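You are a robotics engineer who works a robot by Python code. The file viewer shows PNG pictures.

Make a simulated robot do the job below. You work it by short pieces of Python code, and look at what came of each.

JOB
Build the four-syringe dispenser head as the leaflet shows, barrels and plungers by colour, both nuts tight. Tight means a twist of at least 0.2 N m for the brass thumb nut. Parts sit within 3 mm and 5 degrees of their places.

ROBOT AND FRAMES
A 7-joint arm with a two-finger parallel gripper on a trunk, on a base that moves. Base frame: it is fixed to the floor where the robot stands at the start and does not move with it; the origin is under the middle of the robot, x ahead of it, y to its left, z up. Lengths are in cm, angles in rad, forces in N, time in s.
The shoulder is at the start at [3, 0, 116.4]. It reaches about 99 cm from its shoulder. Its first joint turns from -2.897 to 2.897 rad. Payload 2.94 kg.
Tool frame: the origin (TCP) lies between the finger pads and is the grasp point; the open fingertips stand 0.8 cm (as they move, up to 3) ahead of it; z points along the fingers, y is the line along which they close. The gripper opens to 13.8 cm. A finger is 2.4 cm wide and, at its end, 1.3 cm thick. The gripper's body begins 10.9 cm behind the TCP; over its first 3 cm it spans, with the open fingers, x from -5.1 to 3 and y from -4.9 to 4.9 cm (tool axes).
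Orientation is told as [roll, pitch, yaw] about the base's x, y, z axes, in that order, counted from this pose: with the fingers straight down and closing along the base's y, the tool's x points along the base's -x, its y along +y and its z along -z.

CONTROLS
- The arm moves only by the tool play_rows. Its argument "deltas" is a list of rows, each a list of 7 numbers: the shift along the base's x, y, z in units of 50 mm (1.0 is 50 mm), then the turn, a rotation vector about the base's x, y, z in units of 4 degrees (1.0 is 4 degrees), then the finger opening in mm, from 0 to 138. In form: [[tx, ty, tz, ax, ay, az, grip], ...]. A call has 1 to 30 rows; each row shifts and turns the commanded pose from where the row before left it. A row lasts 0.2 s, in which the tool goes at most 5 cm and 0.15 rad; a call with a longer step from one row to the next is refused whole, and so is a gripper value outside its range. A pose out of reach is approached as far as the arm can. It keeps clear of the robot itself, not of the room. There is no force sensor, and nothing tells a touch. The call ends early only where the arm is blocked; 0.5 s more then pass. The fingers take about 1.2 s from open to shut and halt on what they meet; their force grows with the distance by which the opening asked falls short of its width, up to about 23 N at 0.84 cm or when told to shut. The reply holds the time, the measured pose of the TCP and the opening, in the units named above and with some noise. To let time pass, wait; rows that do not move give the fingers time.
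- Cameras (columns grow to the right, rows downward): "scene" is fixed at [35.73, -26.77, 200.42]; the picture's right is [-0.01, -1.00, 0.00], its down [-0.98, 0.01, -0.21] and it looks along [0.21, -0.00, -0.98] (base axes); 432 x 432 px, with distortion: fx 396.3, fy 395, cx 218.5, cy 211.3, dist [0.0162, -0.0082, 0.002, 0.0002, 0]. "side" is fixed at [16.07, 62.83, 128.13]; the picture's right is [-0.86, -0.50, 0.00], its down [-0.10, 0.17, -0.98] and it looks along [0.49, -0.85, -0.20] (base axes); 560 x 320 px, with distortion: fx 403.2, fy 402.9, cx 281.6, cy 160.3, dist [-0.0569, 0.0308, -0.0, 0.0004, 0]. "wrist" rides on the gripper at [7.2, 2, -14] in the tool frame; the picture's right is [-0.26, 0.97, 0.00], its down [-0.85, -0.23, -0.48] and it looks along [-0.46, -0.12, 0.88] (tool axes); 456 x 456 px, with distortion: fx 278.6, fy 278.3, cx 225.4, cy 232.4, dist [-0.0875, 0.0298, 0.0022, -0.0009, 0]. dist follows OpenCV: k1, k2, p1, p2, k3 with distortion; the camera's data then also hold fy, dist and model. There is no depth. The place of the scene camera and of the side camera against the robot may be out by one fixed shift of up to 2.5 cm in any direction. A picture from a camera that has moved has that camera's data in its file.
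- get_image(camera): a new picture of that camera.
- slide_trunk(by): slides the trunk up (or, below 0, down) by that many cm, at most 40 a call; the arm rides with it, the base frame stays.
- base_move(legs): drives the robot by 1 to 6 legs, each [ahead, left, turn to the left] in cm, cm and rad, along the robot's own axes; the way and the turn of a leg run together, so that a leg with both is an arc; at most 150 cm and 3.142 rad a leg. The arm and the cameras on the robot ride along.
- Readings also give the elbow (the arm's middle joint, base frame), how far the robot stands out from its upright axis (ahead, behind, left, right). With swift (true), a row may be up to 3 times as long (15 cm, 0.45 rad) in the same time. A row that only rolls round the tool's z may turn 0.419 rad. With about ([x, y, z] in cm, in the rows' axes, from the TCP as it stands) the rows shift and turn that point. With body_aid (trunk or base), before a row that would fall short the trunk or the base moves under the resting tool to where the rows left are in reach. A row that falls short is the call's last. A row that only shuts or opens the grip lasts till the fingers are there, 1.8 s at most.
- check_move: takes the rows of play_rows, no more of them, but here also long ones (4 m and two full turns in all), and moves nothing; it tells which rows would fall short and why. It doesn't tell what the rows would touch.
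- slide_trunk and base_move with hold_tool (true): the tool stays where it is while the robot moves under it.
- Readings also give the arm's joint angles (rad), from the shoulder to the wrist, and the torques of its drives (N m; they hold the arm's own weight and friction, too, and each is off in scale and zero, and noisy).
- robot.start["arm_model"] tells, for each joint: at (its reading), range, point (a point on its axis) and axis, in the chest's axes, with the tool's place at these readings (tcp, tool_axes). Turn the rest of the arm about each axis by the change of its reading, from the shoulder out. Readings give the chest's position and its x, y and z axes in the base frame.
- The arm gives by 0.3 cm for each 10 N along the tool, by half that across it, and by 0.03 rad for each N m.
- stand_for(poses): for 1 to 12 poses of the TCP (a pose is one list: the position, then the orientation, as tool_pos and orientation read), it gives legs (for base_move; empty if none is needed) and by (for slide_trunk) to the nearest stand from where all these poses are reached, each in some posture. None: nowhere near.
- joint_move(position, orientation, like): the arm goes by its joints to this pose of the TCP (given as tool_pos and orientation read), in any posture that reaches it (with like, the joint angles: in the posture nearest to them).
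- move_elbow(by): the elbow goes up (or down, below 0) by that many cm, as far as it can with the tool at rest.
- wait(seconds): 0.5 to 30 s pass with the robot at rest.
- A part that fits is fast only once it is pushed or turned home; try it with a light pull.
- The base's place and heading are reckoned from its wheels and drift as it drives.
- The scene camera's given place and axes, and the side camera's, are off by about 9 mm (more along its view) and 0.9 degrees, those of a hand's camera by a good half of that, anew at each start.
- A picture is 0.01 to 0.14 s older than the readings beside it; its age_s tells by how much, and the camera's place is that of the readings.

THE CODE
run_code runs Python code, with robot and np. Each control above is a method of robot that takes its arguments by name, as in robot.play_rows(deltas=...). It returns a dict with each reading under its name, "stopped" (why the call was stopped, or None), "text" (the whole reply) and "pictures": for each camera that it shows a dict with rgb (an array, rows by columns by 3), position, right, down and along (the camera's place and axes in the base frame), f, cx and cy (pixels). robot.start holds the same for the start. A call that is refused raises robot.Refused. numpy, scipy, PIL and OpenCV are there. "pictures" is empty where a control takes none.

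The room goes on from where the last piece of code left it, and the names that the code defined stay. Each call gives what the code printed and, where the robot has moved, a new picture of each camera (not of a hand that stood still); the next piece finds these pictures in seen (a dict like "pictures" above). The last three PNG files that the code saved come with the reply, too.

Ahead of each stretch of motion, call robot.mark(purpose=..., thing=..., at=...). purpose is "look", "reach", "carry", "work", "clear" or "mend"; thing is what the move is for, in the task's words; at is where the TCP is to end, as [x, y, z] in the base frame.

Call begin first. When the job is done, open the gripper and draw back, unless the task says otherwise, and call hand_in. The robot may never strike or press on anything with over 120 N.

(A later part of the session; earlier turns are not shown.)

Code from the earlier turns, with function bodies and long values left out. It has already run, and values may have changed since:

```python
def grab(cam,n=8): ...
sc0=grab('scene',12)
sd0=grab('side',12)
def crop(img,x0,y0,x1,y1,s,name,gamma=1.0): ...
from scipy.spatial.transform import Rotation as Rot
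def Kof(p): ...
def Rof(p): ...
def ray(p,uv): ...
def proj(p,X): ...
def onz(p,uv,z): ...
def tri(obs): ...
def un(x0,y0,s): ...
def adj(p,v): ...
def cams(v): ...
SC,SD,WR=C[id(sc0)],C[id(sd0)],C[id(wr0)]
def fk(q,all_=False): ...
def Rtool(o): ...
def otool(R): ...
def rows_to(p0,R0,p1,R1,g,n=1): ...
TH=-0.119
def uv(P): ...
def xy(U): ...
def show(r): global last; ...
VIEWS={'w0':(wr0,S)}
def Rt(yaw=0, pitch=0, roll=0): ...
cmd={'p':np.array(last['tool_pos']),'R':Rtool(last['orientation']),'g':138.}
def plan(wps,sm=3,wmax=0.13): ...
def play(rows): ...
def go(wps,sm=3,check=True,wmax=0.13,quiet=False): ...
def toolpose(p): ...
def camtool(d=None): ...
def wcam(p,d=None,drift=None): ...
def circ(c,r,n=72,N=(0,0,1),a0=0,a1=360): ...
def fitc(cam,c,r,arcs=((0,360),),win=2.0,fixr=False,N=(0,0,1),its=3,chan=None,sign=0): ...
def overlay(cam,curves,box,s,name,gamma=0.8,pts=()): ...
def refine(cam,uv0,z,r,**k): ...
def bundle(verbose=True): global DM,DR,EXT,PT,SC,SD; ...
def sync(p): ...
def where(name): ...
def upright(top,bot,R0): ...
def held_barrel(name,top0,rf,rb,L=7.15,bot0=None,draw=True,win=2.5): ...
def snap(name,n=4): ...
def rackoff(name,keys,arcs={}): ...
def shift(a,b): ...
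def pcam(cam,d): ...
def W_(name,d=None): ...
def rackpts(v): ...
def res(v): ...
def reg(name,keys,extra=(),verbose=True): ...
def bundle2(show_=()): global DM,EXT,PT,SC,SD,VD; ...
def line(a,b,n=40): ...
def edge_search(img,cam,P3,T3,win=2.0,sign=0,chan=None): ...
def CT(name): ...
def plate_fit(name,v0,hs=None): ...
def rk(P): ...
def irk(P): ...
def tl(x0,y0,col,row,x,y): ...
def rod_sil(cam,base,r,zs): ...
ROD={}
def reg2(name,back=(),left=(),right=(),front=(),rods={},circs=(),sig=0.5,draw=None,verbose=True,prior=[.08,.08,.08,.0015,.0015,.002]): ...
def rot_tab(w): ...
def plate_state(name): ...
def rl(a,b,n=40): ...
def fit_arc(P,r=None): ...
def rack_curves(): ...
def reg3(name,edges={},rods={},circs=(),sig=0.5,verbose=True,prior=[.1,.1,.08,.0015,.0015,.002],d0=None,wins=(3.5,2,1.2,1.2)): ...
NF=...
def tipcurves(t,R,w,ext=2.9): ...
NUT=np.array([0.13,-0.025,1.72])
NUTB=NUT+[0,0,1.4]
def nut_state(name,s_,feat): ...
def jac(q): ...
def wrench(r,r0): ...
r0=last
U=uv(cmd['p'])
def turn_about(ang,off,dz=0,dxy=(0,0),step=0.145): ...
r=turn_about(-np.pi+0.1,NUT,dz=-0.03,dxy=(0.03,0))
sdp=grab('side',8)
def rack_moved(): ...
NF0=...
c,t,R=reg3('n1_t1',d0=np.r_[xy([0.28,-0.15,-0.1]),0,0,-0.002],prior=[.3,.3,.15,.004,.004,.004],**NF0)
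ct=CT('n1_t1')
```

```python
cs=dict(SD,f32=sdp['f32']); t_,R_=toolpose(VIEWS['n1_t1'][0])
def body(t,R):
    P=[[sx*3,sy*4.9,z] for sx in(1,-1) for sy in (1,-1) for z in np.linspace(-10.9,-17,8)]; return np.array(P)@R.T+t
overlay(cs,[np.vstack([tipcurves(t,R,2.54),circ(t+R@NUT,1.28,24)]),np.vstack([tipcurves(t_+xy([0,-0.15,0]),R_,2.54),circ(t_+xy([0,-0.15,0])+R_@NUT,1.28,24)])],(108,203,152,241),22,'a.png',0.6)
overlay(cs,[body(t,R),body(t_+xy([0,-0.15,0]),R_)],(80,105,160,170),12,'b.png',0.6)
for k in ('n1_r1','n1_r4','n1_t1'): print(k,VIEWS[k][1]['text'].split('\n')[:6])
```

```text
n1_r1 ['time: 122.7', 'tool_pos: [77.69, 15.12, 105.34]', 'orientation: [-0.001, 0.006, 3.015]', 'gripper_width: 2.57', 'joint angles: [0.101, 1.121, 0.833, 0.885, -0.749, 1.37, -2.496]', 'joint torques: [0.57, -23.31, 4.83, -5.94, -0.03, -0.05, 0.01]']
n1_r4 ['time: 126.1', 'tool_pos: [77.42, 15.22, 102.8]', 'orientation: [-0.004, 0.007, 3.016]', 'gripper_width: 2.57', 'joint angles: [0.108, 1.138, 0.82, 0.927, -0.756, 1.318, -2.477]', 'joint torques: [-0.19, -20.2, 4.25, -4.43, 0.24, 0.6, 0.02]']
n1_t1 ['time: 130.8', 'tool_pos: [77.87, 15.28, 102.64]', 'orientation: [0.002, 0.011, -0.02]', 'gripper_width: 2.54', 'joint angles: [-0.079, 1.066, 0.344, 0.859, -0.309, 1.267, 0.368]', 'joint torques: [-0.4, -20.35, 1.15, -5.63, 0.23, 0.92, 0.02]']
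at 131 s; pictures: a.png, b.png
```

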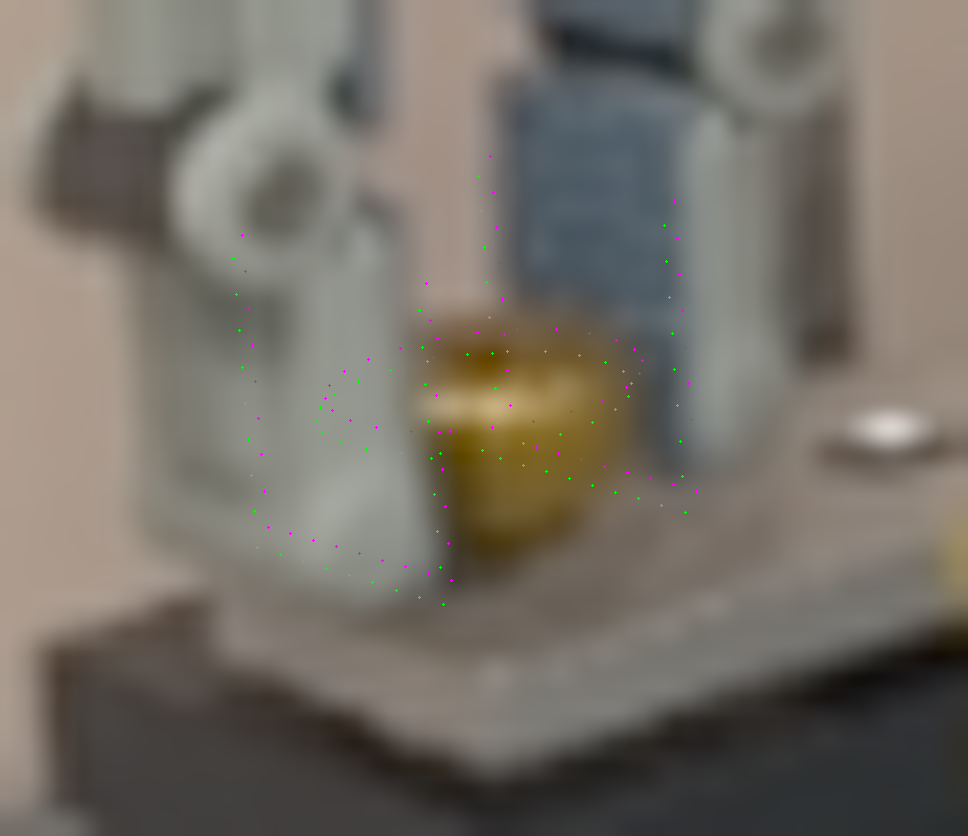

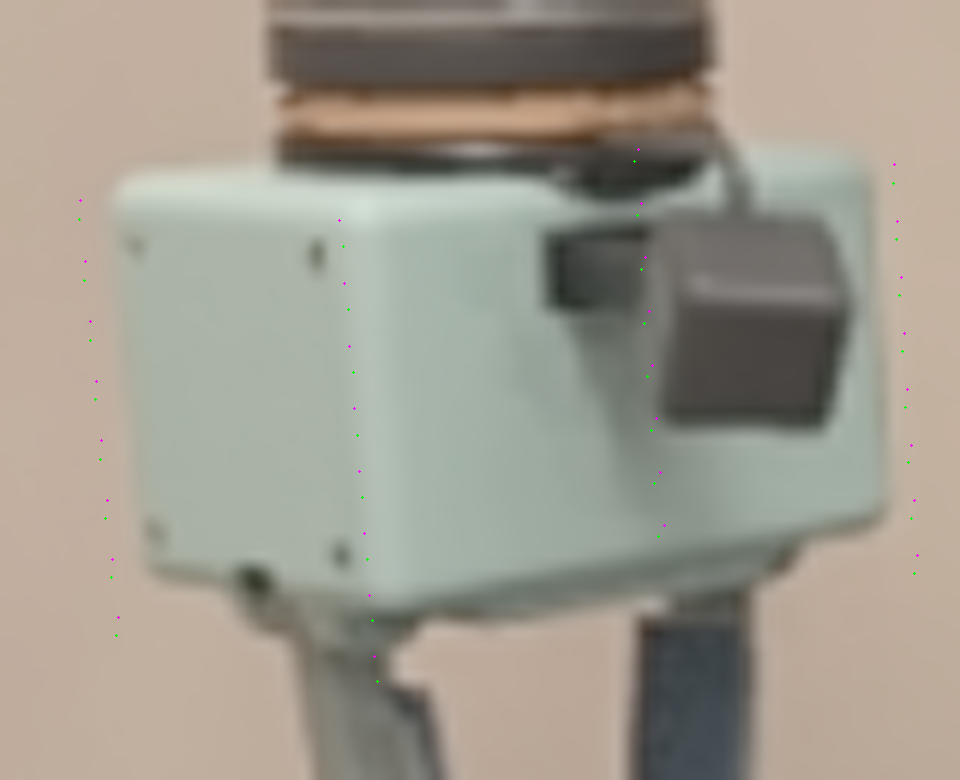

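```python
NUT=np.array([0.19,-0.025,1.72]); NUTB=NUT+[0,0,1.4]
r=turn_about(-2.3,NUT,dz=-0.03,dxy=(0.08,0.0))
snap('n1_t2',5); where('n1_t2'); c=W_('n1_t2')
sdp=grab('side',8); crop(sdp,108,203,152,241,22,'b.png',0.6)
ct=CT('n1_t2'); print(fitc(ct,NUT,0.33,win=2.5)[:3])
overlay(pcam(c,np.r_[xy([0.1,-0.15,0]),0,0,0]),rack_curves(),(100,100,456,420),3.2,'a.png',0.7)
```

```text
t 134.5 uvz [ 75.101  24.177 102.75 ] ori [0.001, 0.014, -2.331] w 2.54 stopped None
  q [-0.248, 1.009, -0.072, 0.934, 0.077, 1.189, 2.51] 
  tau [1.02, -20.8, -2.21, -6.25, -0.51, 0.12, 0.01] chest [9.56, 0.75, 123.12] base [9.72, 0.8, -0.005]
  meas-cmd [-0.318 -0.077  0.31 ] [ 0.006 -0.007 -0.012]
n1_t2 tool [ 75.349  24.165 102.882] rpy(table) [-0.001  0.014 -2.21 ] cmd [ 75.419  24.254 102.44 ]
(array([ 0.103, -0.028,  1.72 ]), np.float64(0.32578778978438205), 0.09210871944321296)
at 134 s; pictures: scene, wrist, side, b.png, a.png
```

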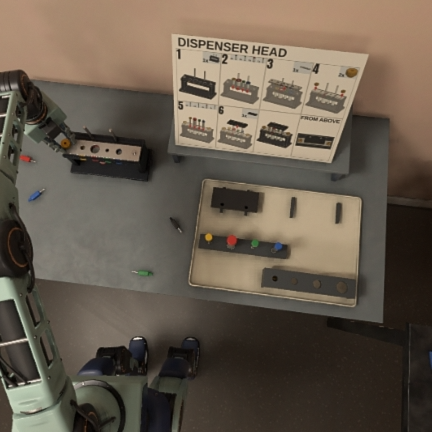

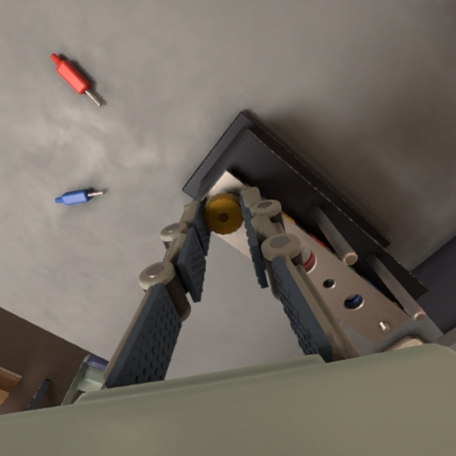

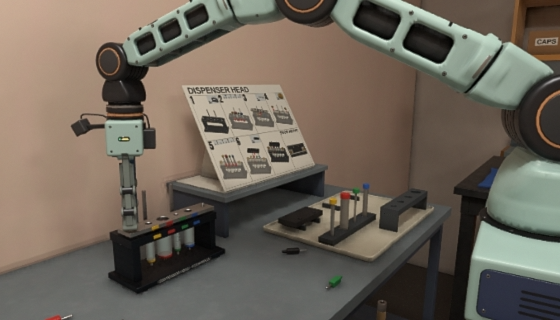

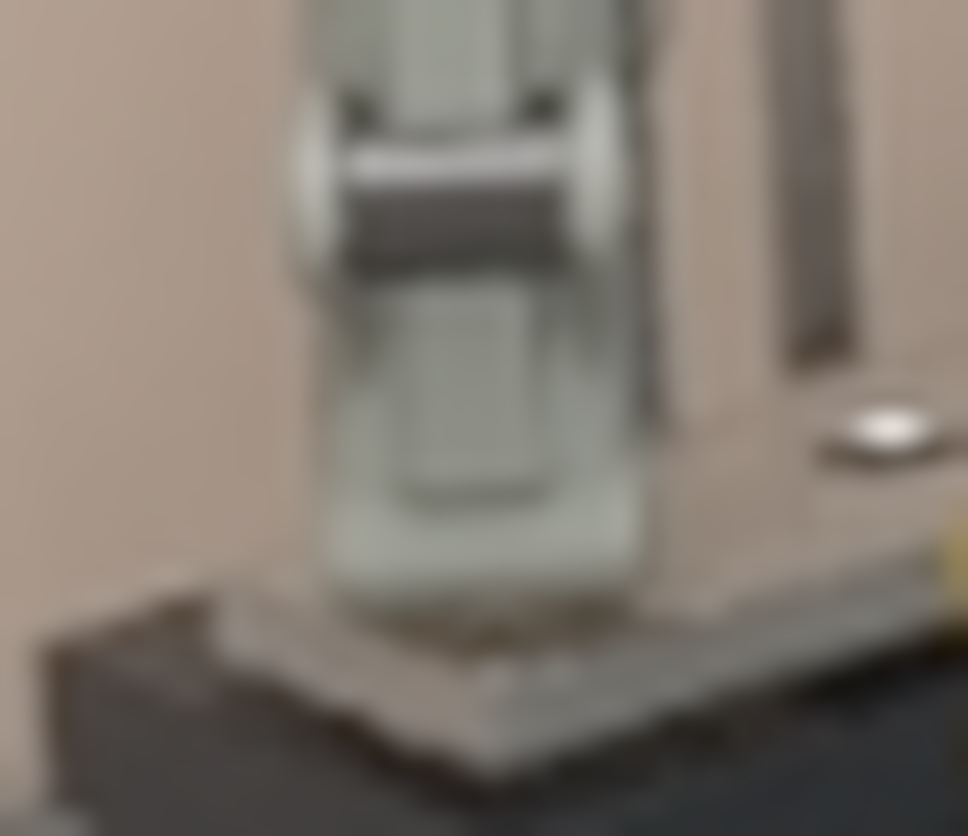

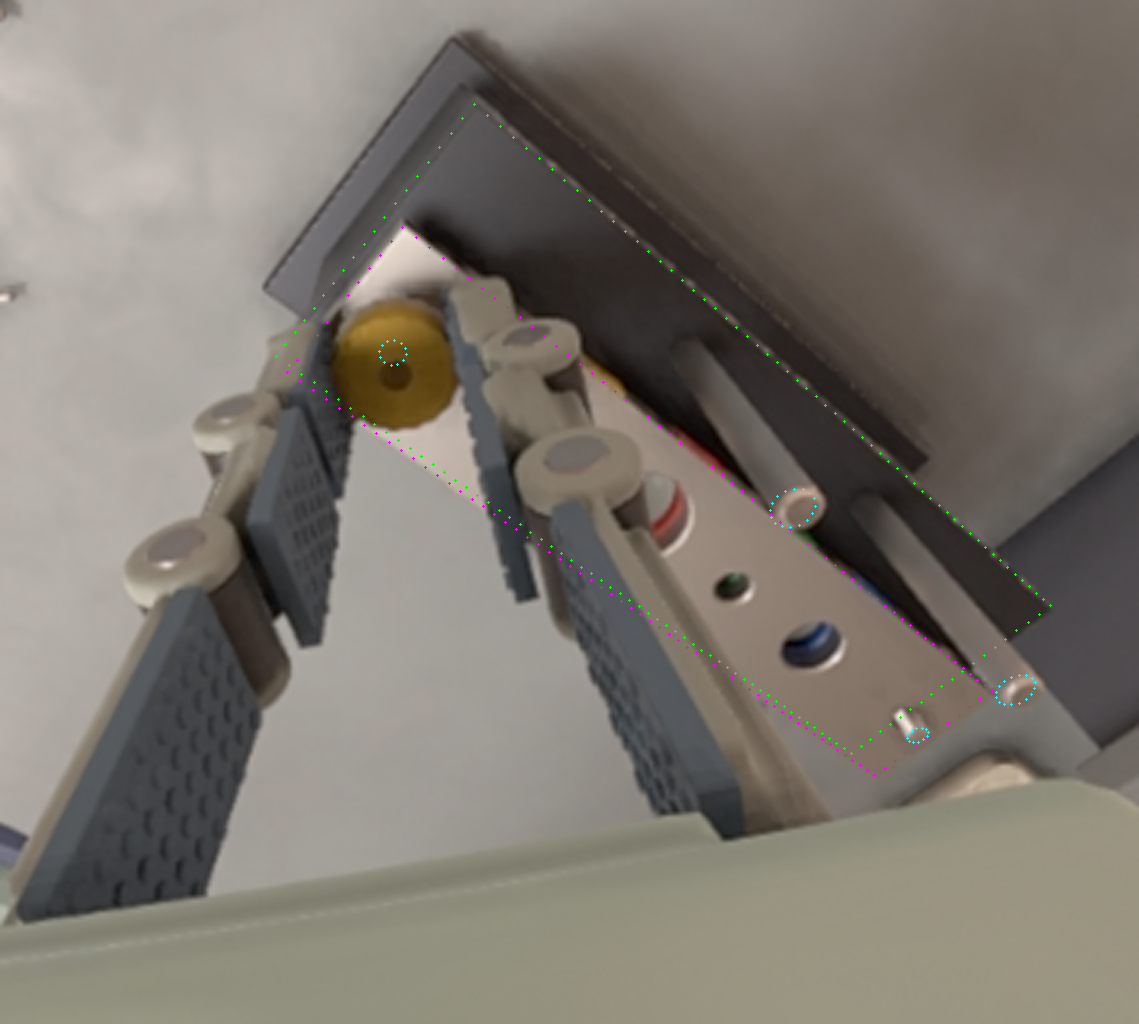

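```python
r1=last; U=uv(cmd['p'])
r=go([(U+[0,0,0.62],None,None,0.25)],sm=1); print(wrench(r,r1))
snap('n1_t3',5); where('n1_t3')
a=VIEWS['n1_t2'][0]['f32']; b=VIEWS['n1_t3'][0]['f32']
print('rod tip shift',shift(a[245:272,335:362],b[245:272,335:362]),'blue hole',shift(a[288:316,338:368],b[288:316,338:368]),'nut',shift(a[206:227,213:234],b[206:227,213:234]))
c=W_('n1_t3'); print('px per cm of height',proj(c,ROD['rod1']+[0,0,6.0])-proj(c,ROD['rod1']+[0,0,7.0]),proj(c,rk([0,-4.87,0.3]))-proj(c,rk([0,-4.87,1.3])))
```

```text
t 135.2 uvz [ 75.101  24.177 102.76 ] ori [-0.001, 0.012, -2.331] w 2.54 stopped None
  q [-0.248, 1.005, -0.073, 0.939, 0.077, 1.189, 2.51] 
  tau [1.3, -28.53, -2.71, -9.95, -0.54, 0.67, 0.04] chest [9.8, 0.77, 123.12] base [9.73, 0.81, -0.005]
  rows 3 meas-cmd [-0.318 -0.077 -0.3  ] [ 0.006 -0.004 -0.012]
(array([-1.9, -1. , 12.6]), array([ 0.016,  0.013, -0.031]))
n1_t3 tool [ 75.353  24.163 102.887] rpy(table) [-0.001  0.012 -2.21 ] cmd [ 75.419  24.254 103.06 ]
rod tip shift (array([ 0.38, -0.72], dtype=float32), 0.986) blue hole (array([ 0.96, -0.96], dtype=float32), 0.987) nut (array([-0.11, -0.07], dtype=float32), 0.991)
px per cm of height [[-6.801 -9.544]] [[-4.417 -7.551]]
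at 135 s; pictures: scene, wrist, side
```

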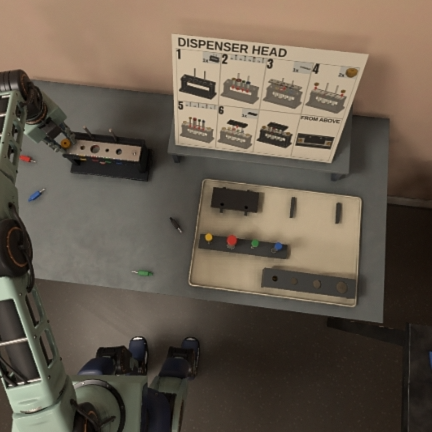

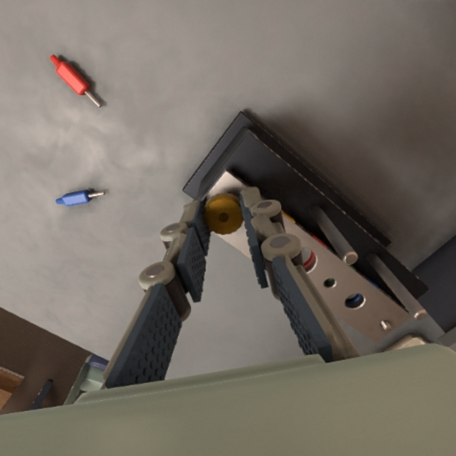

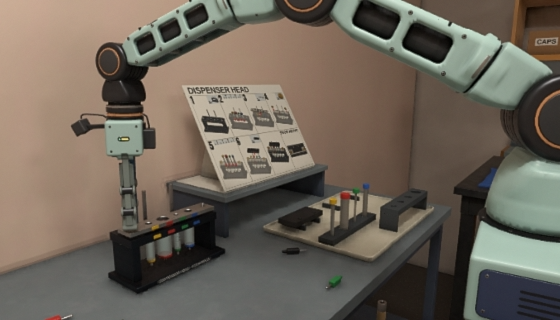

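```python
def yaw_now(): return otool(Rot.from_euler('z',-TH).as_matrix()@cmd['R'])[2]
def roll(ang,g=None,step=0.40,dz=0.0,ramp=True):
    """turn about the hand's own axis; ang>0 is anticlockwise from above"""
    g=cmd['g'] if g is None else g; ax=-cmd['R'][:,2]
    n=int(np.ceil(abs(ang)/step))+(1 if ramp else 0); w=np.ones(n)
    if ramp and n>2: w[0]=w[-1]=0.5
    w/=w.sum()
    rows=[[0,0,float(dz*x/5),*(ax*ang*x/np.radians(4)).tolist(),float(g)] for x in w]
    c=robot.check_move(deltas=rows[:30])
    if 'every row is in reach' not in c['text']: print('NOT MOVED',c['text']); return
    r=play(rows); cmd.update(R=Rot.from_rotvec(ax*ang).as_matrix()@cmd['R'],g=g,p=cmd['p']+[0,0,dz]); show(r)
    print('  meas-cmd',uv(np.array(r['tool_pos'])-cmd['p']),Rot.from_matrix(Rtool(r['orientation'])@cmd['R'].T).as_rotvec()); return r
def nut_in_tool(name,z=1.75):
    ct=CT(name); c2,r2,e,_=fitc(ct,[0,0,z],0.33,win=4); print(name,'nut in tool',c2,round(r2,3),round(e,2)); return c2
U=uv(cmd['p']); AX1=np.array([75.53,24.45]); Rn=rot_tab([0,-0.005,0])@Rt(yaw_now())
r=go([([U[0],U[1],102.7],None,None,1),(None,None,34,1),([*AX1,102.7],Rn,34,1)],sm=1)
snap('n1_o1',3); nut_in_tool('n1_o1')
r=roll(5.3)
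snap('n1_o2',3); nut_in_tool('n1_o2')
sdp=grab('side',8); crop(sdp,108,203,152,241,22,'b.png',0.6)
crop(VIEWS['n1_o2'][0],170,160,290,270,8,'a.png',0.7)
```

```text
t 137.1 uvz [ 75.312  24.263 102.87 ] ori [0.007, 0.008, -2.322] w 3.44 stopped None
  q [-0.255, 1.018, -0.077, 0.915, 0.07, 1.203, 2.512] 
  tau [0.15, -22.28, -0.72, -7.77, 0.09, -0.07, 0.0] chest [9.54, 0.76, 123.15] base [9.72, 0.8, -0.005]
  rows 3 meas-cmd [-0.218 -0.187  0.17 ] [ 0.002 -0.006 -0.003]
n1_o1 nut in tool [-0.004 -0.027  1.75 ] 0.328 0.02
t 140.8 uvz [ 75.29   24.361 102.75 ] ori [-0.004, 0.005, 2.978] w 3.44 stopped None
  q [0.099, 1.145, 0.813, 0.901, -0.749, 1.33, -2.452] 
  tau [0.16, -22.54, 4.64, -5.88, -0.05, -0.1, 0.0] chest [9.53, 0.76, 123.13] base [9.72, 0.8, -0.005]
  meas-cmd [-0.24  -0.089  0.05 ] [ 0.004 -0.001 -0.003]
n1_o2 nut in tool [-0.123  0.027  1.75 ] 0.306 0.09
at 141 s; pictures: scene, wrist, side, b.png, a.png
```

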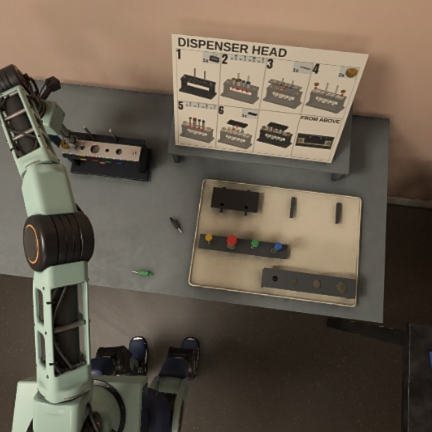

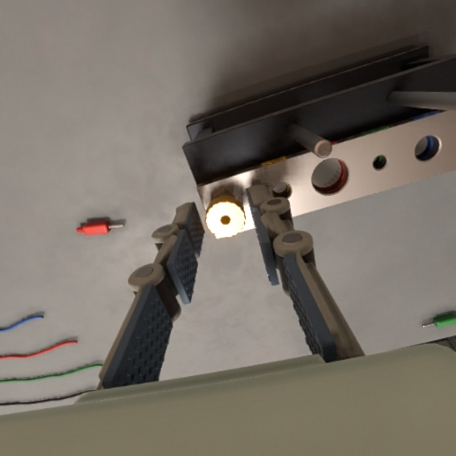

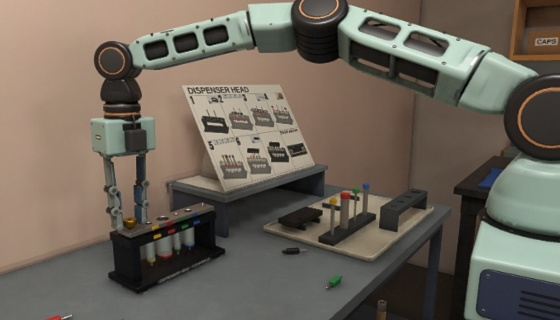

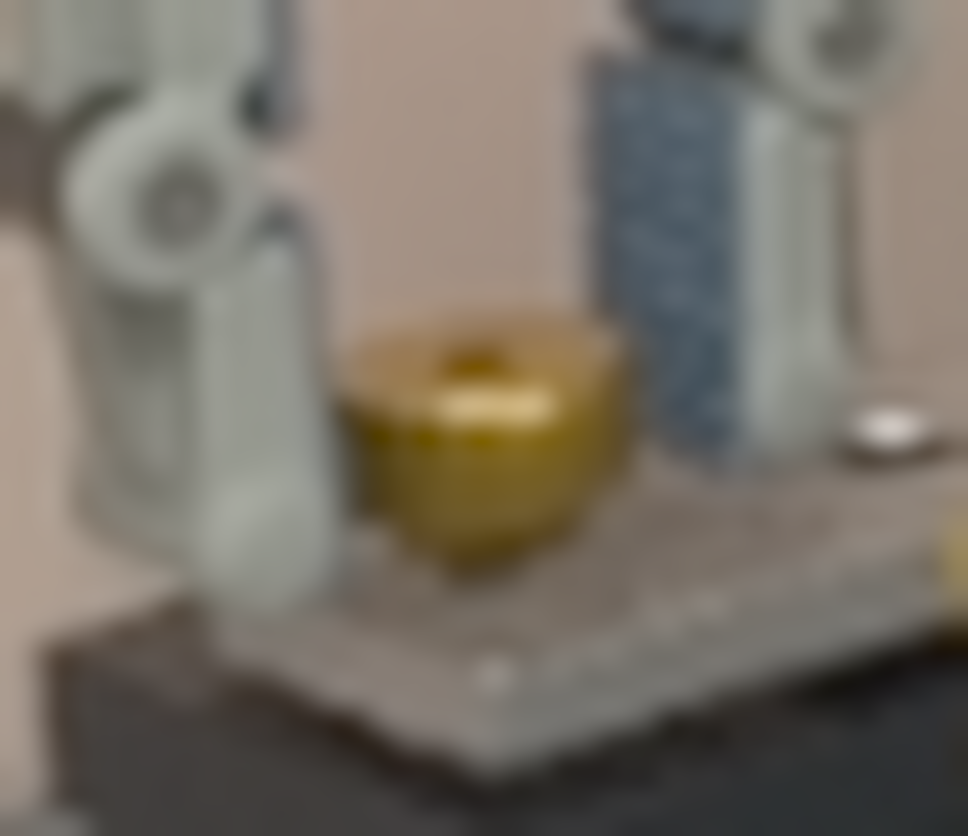

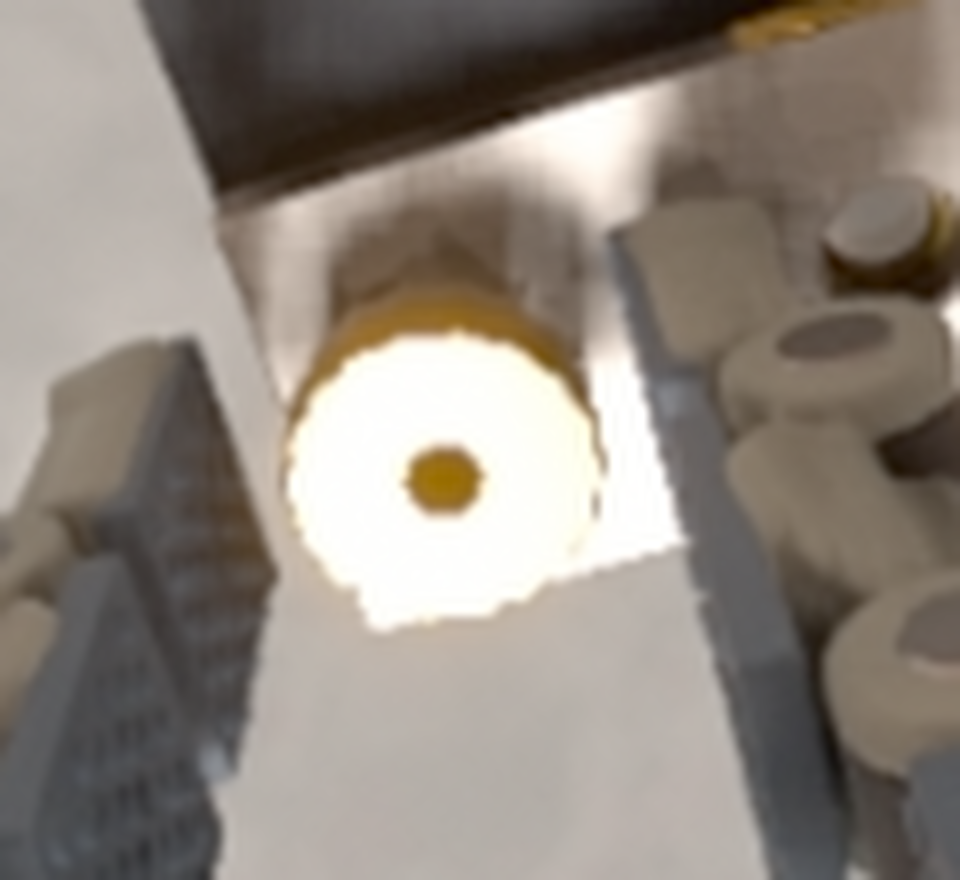

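```python
U=uv(cmd['p'])
r=go([(U+[-0.07,0,-0.03],None,27,1),(None,None,21.5,1),(None,None,21.5,1)],sm=1)
snap('n1_c2',3); nut_in_tool('n1_c2')
r=roll(-5.3,dz=-0.07,step=0.36)
snap('n1_c3',3); nut_in_tool('n1_c3')
crop(VIEWS['n1_c3'][0],170,160,290,270,8,'a.png',0.7)
```

```text
t 141.9 uvz [ 75.407  24.314 102.82 ] ori [-0.003, 0.011, 2.978] w 2.56 stopped None
  q [0.105, 1.138, 0.812, 0.92, -0.752, 1.312, -2.443] 
  tau [-0.01, -21.66, 4.82, -4.83, 0.31, 0.53, -0.03] chest [9.56, 0.76, 123.13] base [9.73, 0.8, -0.005]
  rows 3 meas-cmd [-0.053 -0.136  0.15 ] [ 0.002 -0.006 -0.003]
n1_c2 nut in tool [-0.147 -0.024  1.75 ] 0.308 0.1
t 145.9 uvz [ 75.307  24.393 102.74 ] ori [-0.002, 0.007, -2.325] w 2.5 stopped None
  q [-0.255, 1.023, -0.084, 0.915, 0.082, 1.201, 2.506] 
  tau [0.07, -26.47, -0.85, -9.5, 0.04, -0.22, -0.14] chest [9.65, 0.73, 123.33] base [9.72, 0.8, -0.005]
  meas-cmd [-0.153 -0.057  0.14 ] [ 0.007  0.002 -0.006]
n1_c3 nut in tool [-0.049 -0.029  1.75 ] 0.328 0.09
at 146 s; pictures: scene, wrist, side, a.png
```

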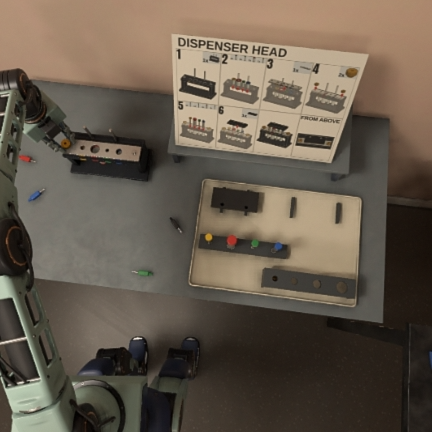

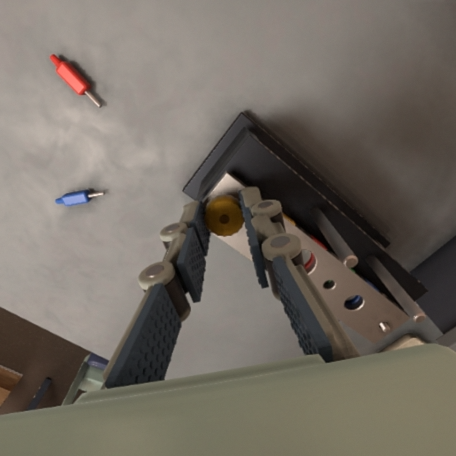

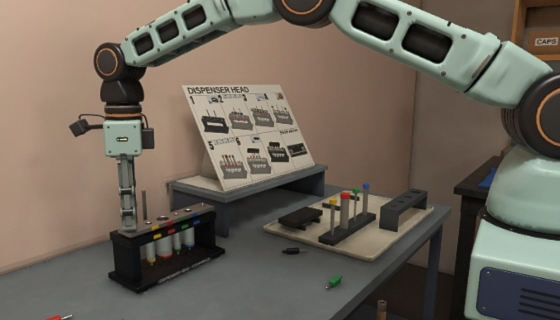

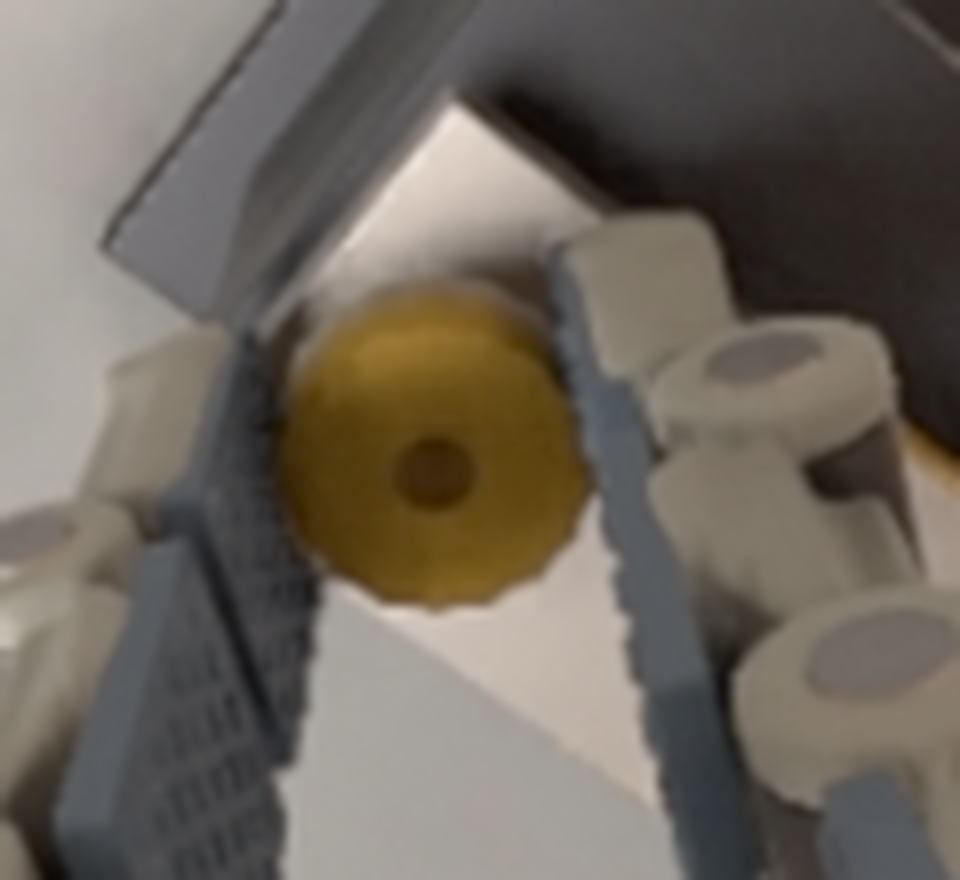

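```python
sd_prev=sdp
r=go([(None,None,34,1)],sm=1)
snap('n1_o3',3); nut_in_tool('n1_o3'); where('n1_o3')
r=roll(5.3)
snap('n1_o4',3); nut_in_tool('n1_o4'); where('n1_o4')
sdp=grab('side',8); crop(sdp,108,203,152,241,22,'b.png',0.6)
print('nut shift in side view',shift(sd_prev['f32'][215:229,124:137],sdp['f32'][215:229,124:137]))
crop(VIEWS['n1_o4'][0],170,160,290,270,8,'a.png',0.7)
```

```text
t 147.4 uvz [ 75.472  24.191 102.84 ] ori [-0.002, 0.007, -2.325] w 3.34 stopped None
  q [-0.255, 1.026, -0.084, 0.906, 0.082, 1.208, 2.506] 
  tau [0.11, -22.49, -1.02, -7.6, 0.03, -0.04, -0.01] chest [9.62, 0.73, 123.33] base [9.72, 0.8, -0.005]
  rows 1 meas-cmd [ 0.012 -0.259  0.24 ] [ 0.007  0.002 -0.006]
n1_o3 nut in tool [-0.029 -0.026  1.75 ] 0.326 0.1
n1_o3 tool [ 75.515  24.448 102.912] rpy(table) [-0.001  0.007 -2.203] cmd [ 75.46  24.45 102.6 ]
t 150.8 uvz [ 75.461  24.2   102.89 ] ori [0.001, 0.009, 2.981] w 3.34 stopped None
  q [0.106, 1.148, 0.834, 0.913, -0.777, 1.328, -2.44] 
  tau [-0.12, -21.72, 4.53, -5.99, 0.06, 0.07, 0.04] chest [9.64, 0.76, 123.07] base [9.72, 0.81, -0.005]
  meas-cmd [ 0.001 -0.25   0.29 ] [-0.002 -0.004 -0.   ]
n1_o4 nut in tool [-0.007  0.011  1.75 ] 0.31 0.1
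n1_o4 tool [ 75.495  24.357 102.868] rpy(table) [0.002 0.008 3.1  ] cmd [ 75.46  24.45 102.6 ]
nut shift in side view (array([0.04, 0.57], dtype=float32), 0.966)
at 151 s; pictures: scene, wrist, side, b.png, a.png
```

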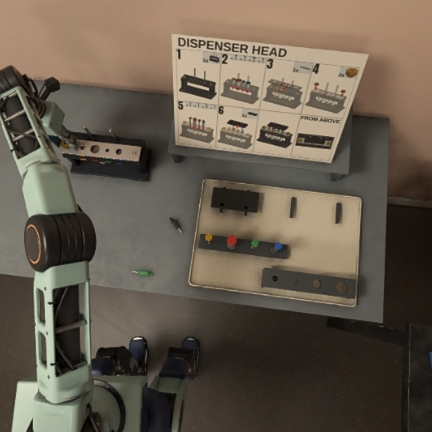

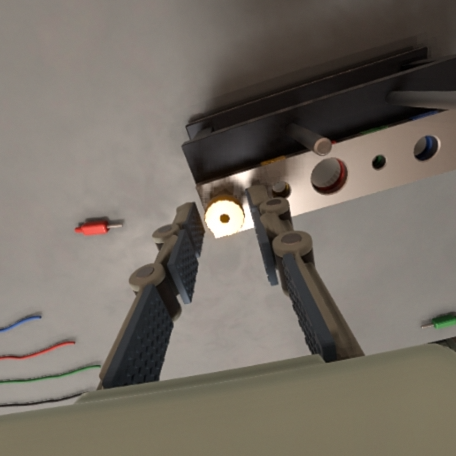

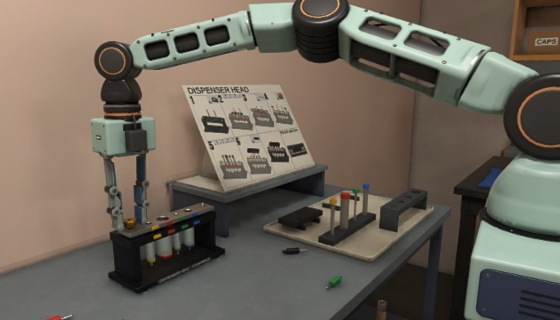

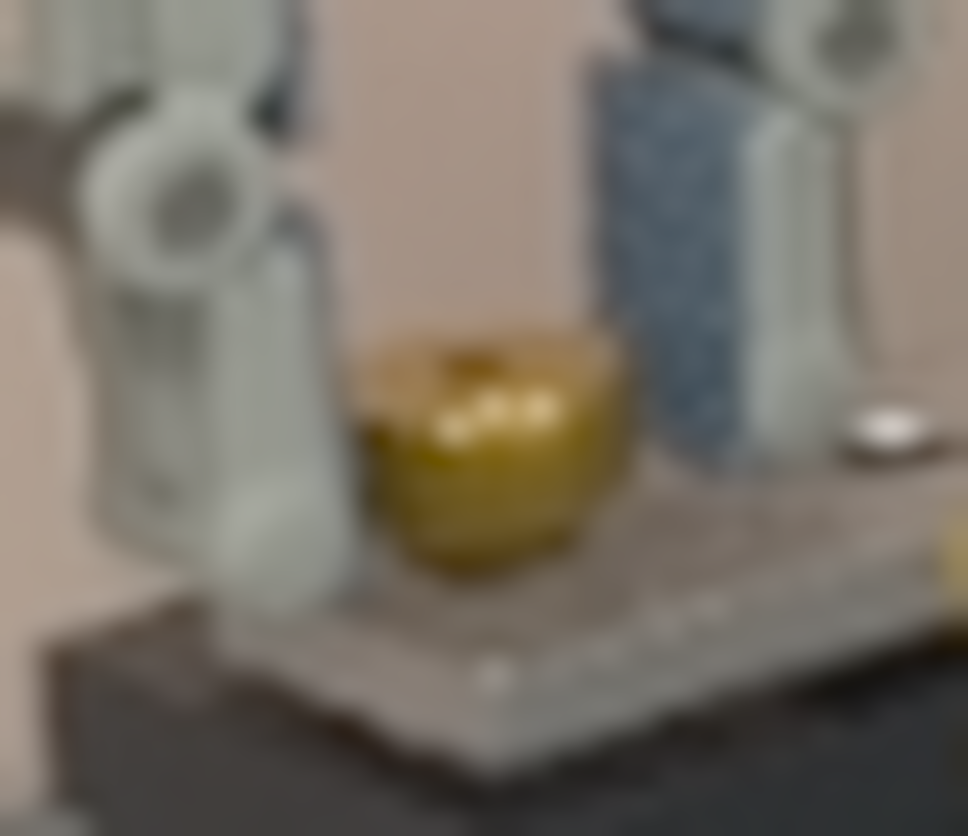

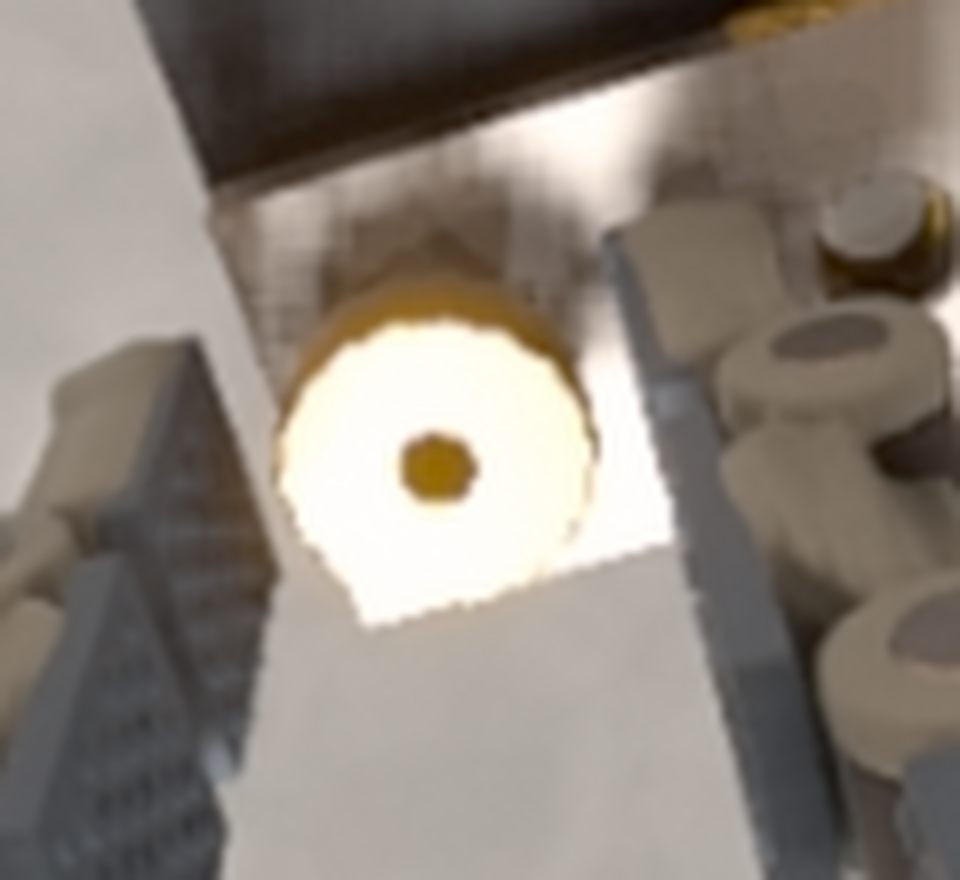

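```python
def stroke(tag,dz0=0.0,dz=-0.11,g=21.5,ang=-5.3):
    U=uv(cmd['p'])
    go([(U+[0,0,dz0],None,27,1),(None,None,g,1),(None,None,g,1)],sm=1,quiet=True); print('grip',last['gripper_width'],last['joint torques'])
    snap(tag+'a',2)
    r=roll(ang,dz=dz,step=0.36)
    snap(tag+'b',2); return r
def rewind(tag,ang=5.3,box=(108,203,152,241),nb=(215,229,124,137)):
    global sdp
    go([(None,None,34,1)],sm=1,quiet=True)
    r=roll(ang); snap(tag+'o',3); nut_in_tool(tag+'o'); where(tag+'o')
    prev=sdp; sdp=grab('side',8); crop(sdp,*box,22,'b.png',0.6)
    try: print('nut shift in side view',shift(prev['f32'][nb[0]:nb[1],nb[2]:nb[3]],sdp['f32'][nb[0]:nb[1],nb[2]:nb[3]]))
    except Exception as ex: print('no shift',ex)
r=stroke('n1_s3',dz0=-0.17)
if r['joint torques'][6]<0.12:
    rewind('n1_s3')
```

```text
grip 2.55 [0.02, -22.28, 4.56, -5.92, 0.06, 0.04, 0.0]
t 155.4 uvz [ 75.429  24.377 102.52 ] ori [0.0, 0.013, -2.324] w 2.52 stopped None
  q [-0.255, 1.021, -0.084, 0.913, 0.086, 1.201, 2.505] 
  tau [-0.06, -21.66, -0.61, -7.19, -0.17, -0.04, 0.02] chest [9.76, 0.66, 123.04] base [9.72, 0.8, -0.005]
  meas-cmd [-0.031 -0.073  0.2  ] [ 0.01  -0.004 -0.005]
t 159.6 uvz [ 75.423  24.427 102.48 ] ori [-0.006, 0.01, 2.98] w 3.34 stopped None
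  q [0.103, 1.143, 0.812, 0.916, -0.749, 1.314, -2.449] 
  tau [-0.38, -21.75, 4.65, -6.03, 0.06, 0.02, 0.05] chest [9.78, 0.67, 123.05] base [9.72, 0.8, -0.005]
  meas-cmd [-0.037 -0.023  0.16 ] [ 0.005 -0.006 -0.001]
n1_s3o nut in tool [-0.115  0.01   1.75 ] 0.308 0.1
n1_s3o tool [ 75.509  24.291 102.496] rpy(table) [-0.004  0.007  3.101] cmd [ 75.46  24.45 102.32]
nut shift in side view (array([-0.04,  0.51], dtype=float32), 0.996)
at 160 s; pictures: scene, wrist, side, b.png
```

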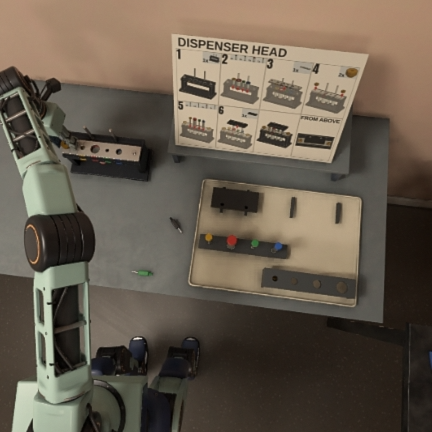

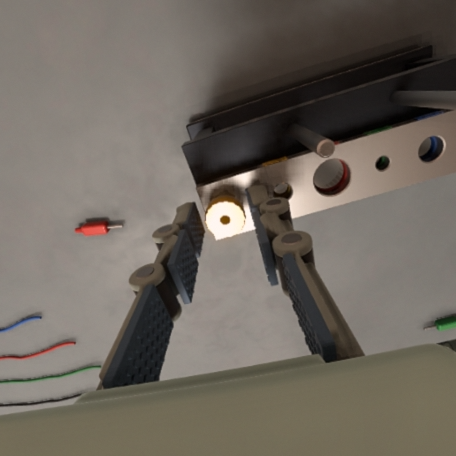

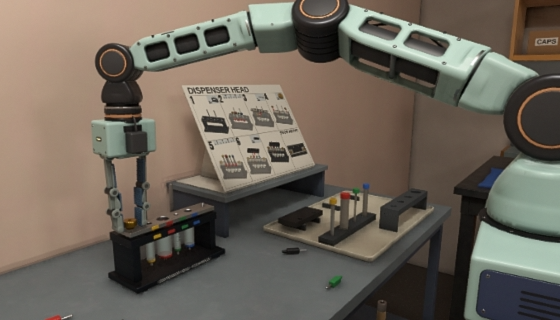

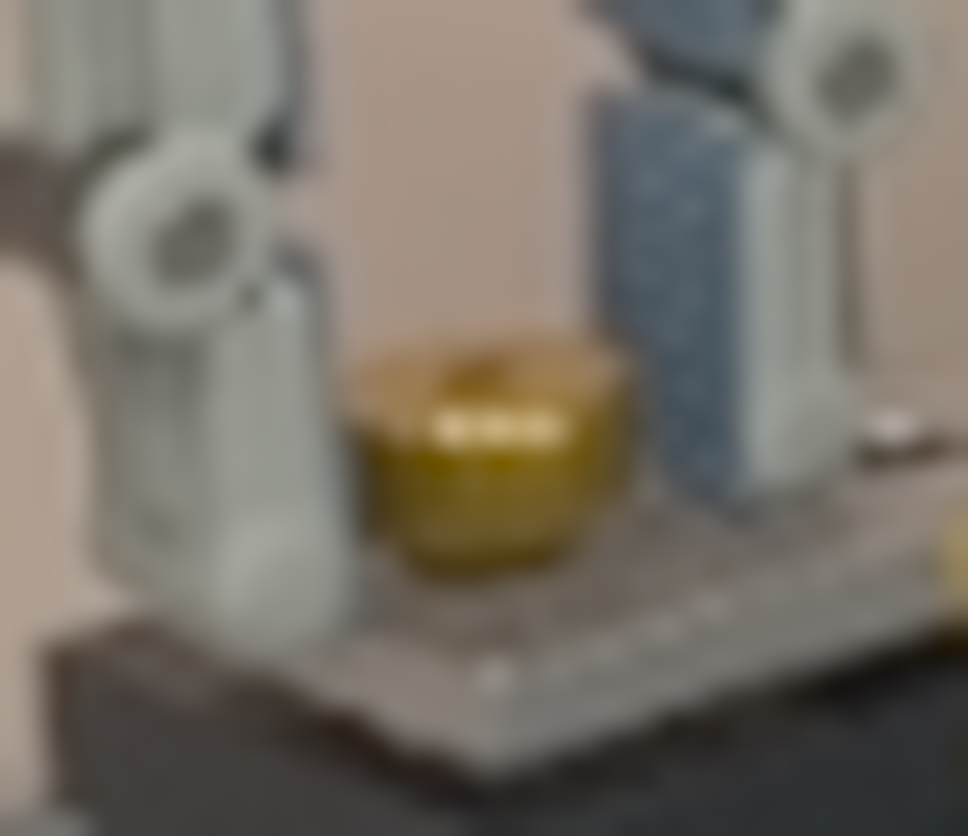

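```python
r=stroke('n1_s4',dz0=0.0,dz=-0.09)
if r['joint torques'][6]<0.12 and r['gripper_width']>2.3:
    rewind('n1_s4')
```

```text
grip 2.57 [-0.46, -22.64, 5.14, -5.9, 0.14, -0.13, -0.01]
t 164.4 uvz [ 75.281  24.269 102.42 ] ori [0.002, 0.008, -2.323] w 2.53 stopped None
  q [-0.258, 1.026, -0.089, 0.913, 0.087, 1.197, 2.501] 
  tau [-0.39, -22.96, -0.97, -7.64, 0.2, 0.08, 0.03] chest [9.7, 0.79, 123.16] base [9.72, 0.8, -0.005]
  meas-cmd [-0.179 -0.181  0.19 ] [ 0.005 -0.002 -0.004]
t 168.4 uvz [ 75.291  24.27  102.44 ] ori [-0.003, 0.009, 2.982] w 3.35 stopped None
  q [0.108, 1.152, 0.827, 0.92, -0.768, 1.314, -2.443] 
  tau [0.51, -22.57, 4.63, -5.51, 0.04, 0.03, 0.05] chest [9.7, 0.78, 123.12] base [9.72, 0.8, -0.005]
  meas-cmd [-0.169 -0.18   0.21 ] [ 0.002 -0.004  0.001]
n1_s4o nut in tool [-0.127 -0.016  1.75 ] 0.315 0.1
n1_s4o tool [ 75.512  24.464 102.423] rpy(table) [-0.003  0.009  3.102] cmd [ 75.46  24.45 102.23]
nut shift in side view (array([0.25, 0.47], dtype=float32), 0.972)
at 168 s; pictures: scene, wrist, side, b.png
```

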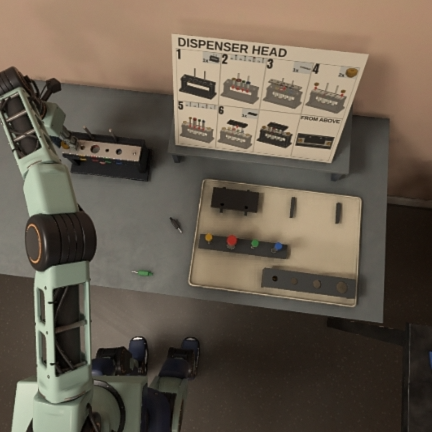

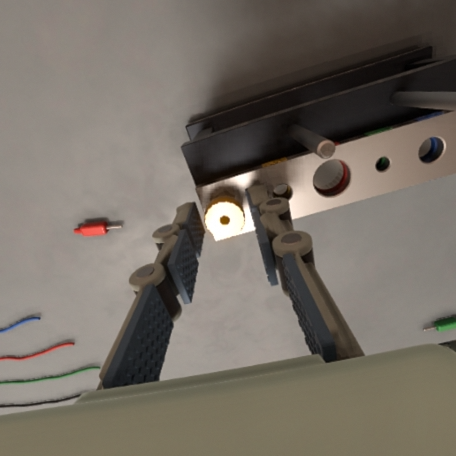

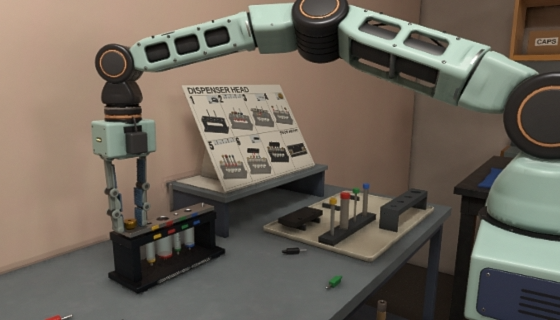

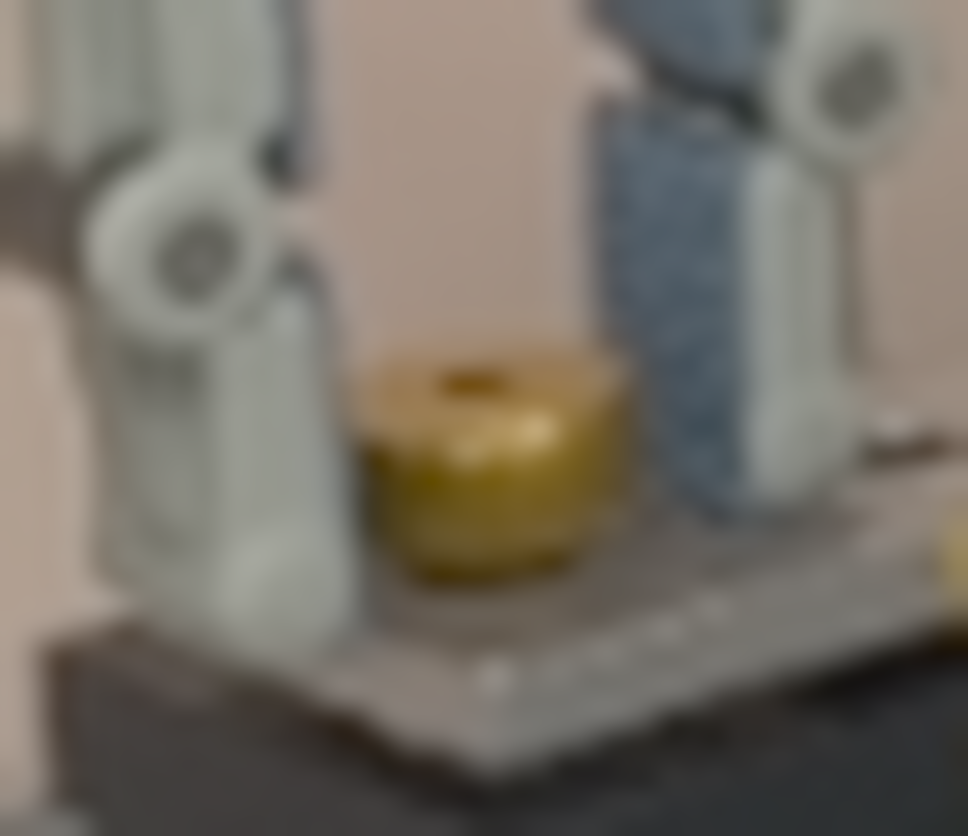

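```python
r=stroke('n1_s5',dz0=0.0,dz=-0.05)
if r['joint torques'][6]<0.1 and r['gripper_width']>2.3:
    rewind('n1_s5')
```

```text
grip 2.54 [0.32, -22.1, 4.85, -6.05, 0.09, -0.07, -0.06]
t 173.5 uvz [ 75.303  24.342 102.33 ] ori [-0.003, 0.009, -2.317] w 2.51 stopped None
  q [-0.248, 1.023, -0.066, 0.913, 0.066, 1.201, 2.506] 
  tau [0.03, -26.09, -0.68, -9.35, -0.04, -0.09, -0.06] chest [9.7, 0.68, 123.11] base [9.72, 0.8, -0.005]
  meas-cmd [-0.157 -0.108  0.15 ] [0.009 0.001 0.002]
t 178.3 uvz [ 75.265  24.317 102.37 ] ori [-0.001, 0.01, 2.987] w 3.33 stopped None
  q [0.113, 1.155, 0.843, 0.923, -0.787, 1.319, -2.44] 
  tau [-0.49, -21.62, 4.69, -5.88, 0.11, 0.12, 0.03] chest [9.72, 0.73, 123.24] base [9.72, 0.8, -0.005]
  meas-cmd [-0.195 -0.133  0.19 ] [-0.    -0.005  0.006]
n1_s5o nut in tool [-0.026 -0.089  1.75 ] 0.312 0.1
n1_s5o tool [ 75.393  24.298 102.481] rpy(table) [0.001 0.009 3.106] cmd [ 75.46  24.45 102.18]
nut shift in side view (array([0.46, 0.5 ], dtype=float32), 0.968)
at 178 s; pictures: scene, wrist, side, b.png
```

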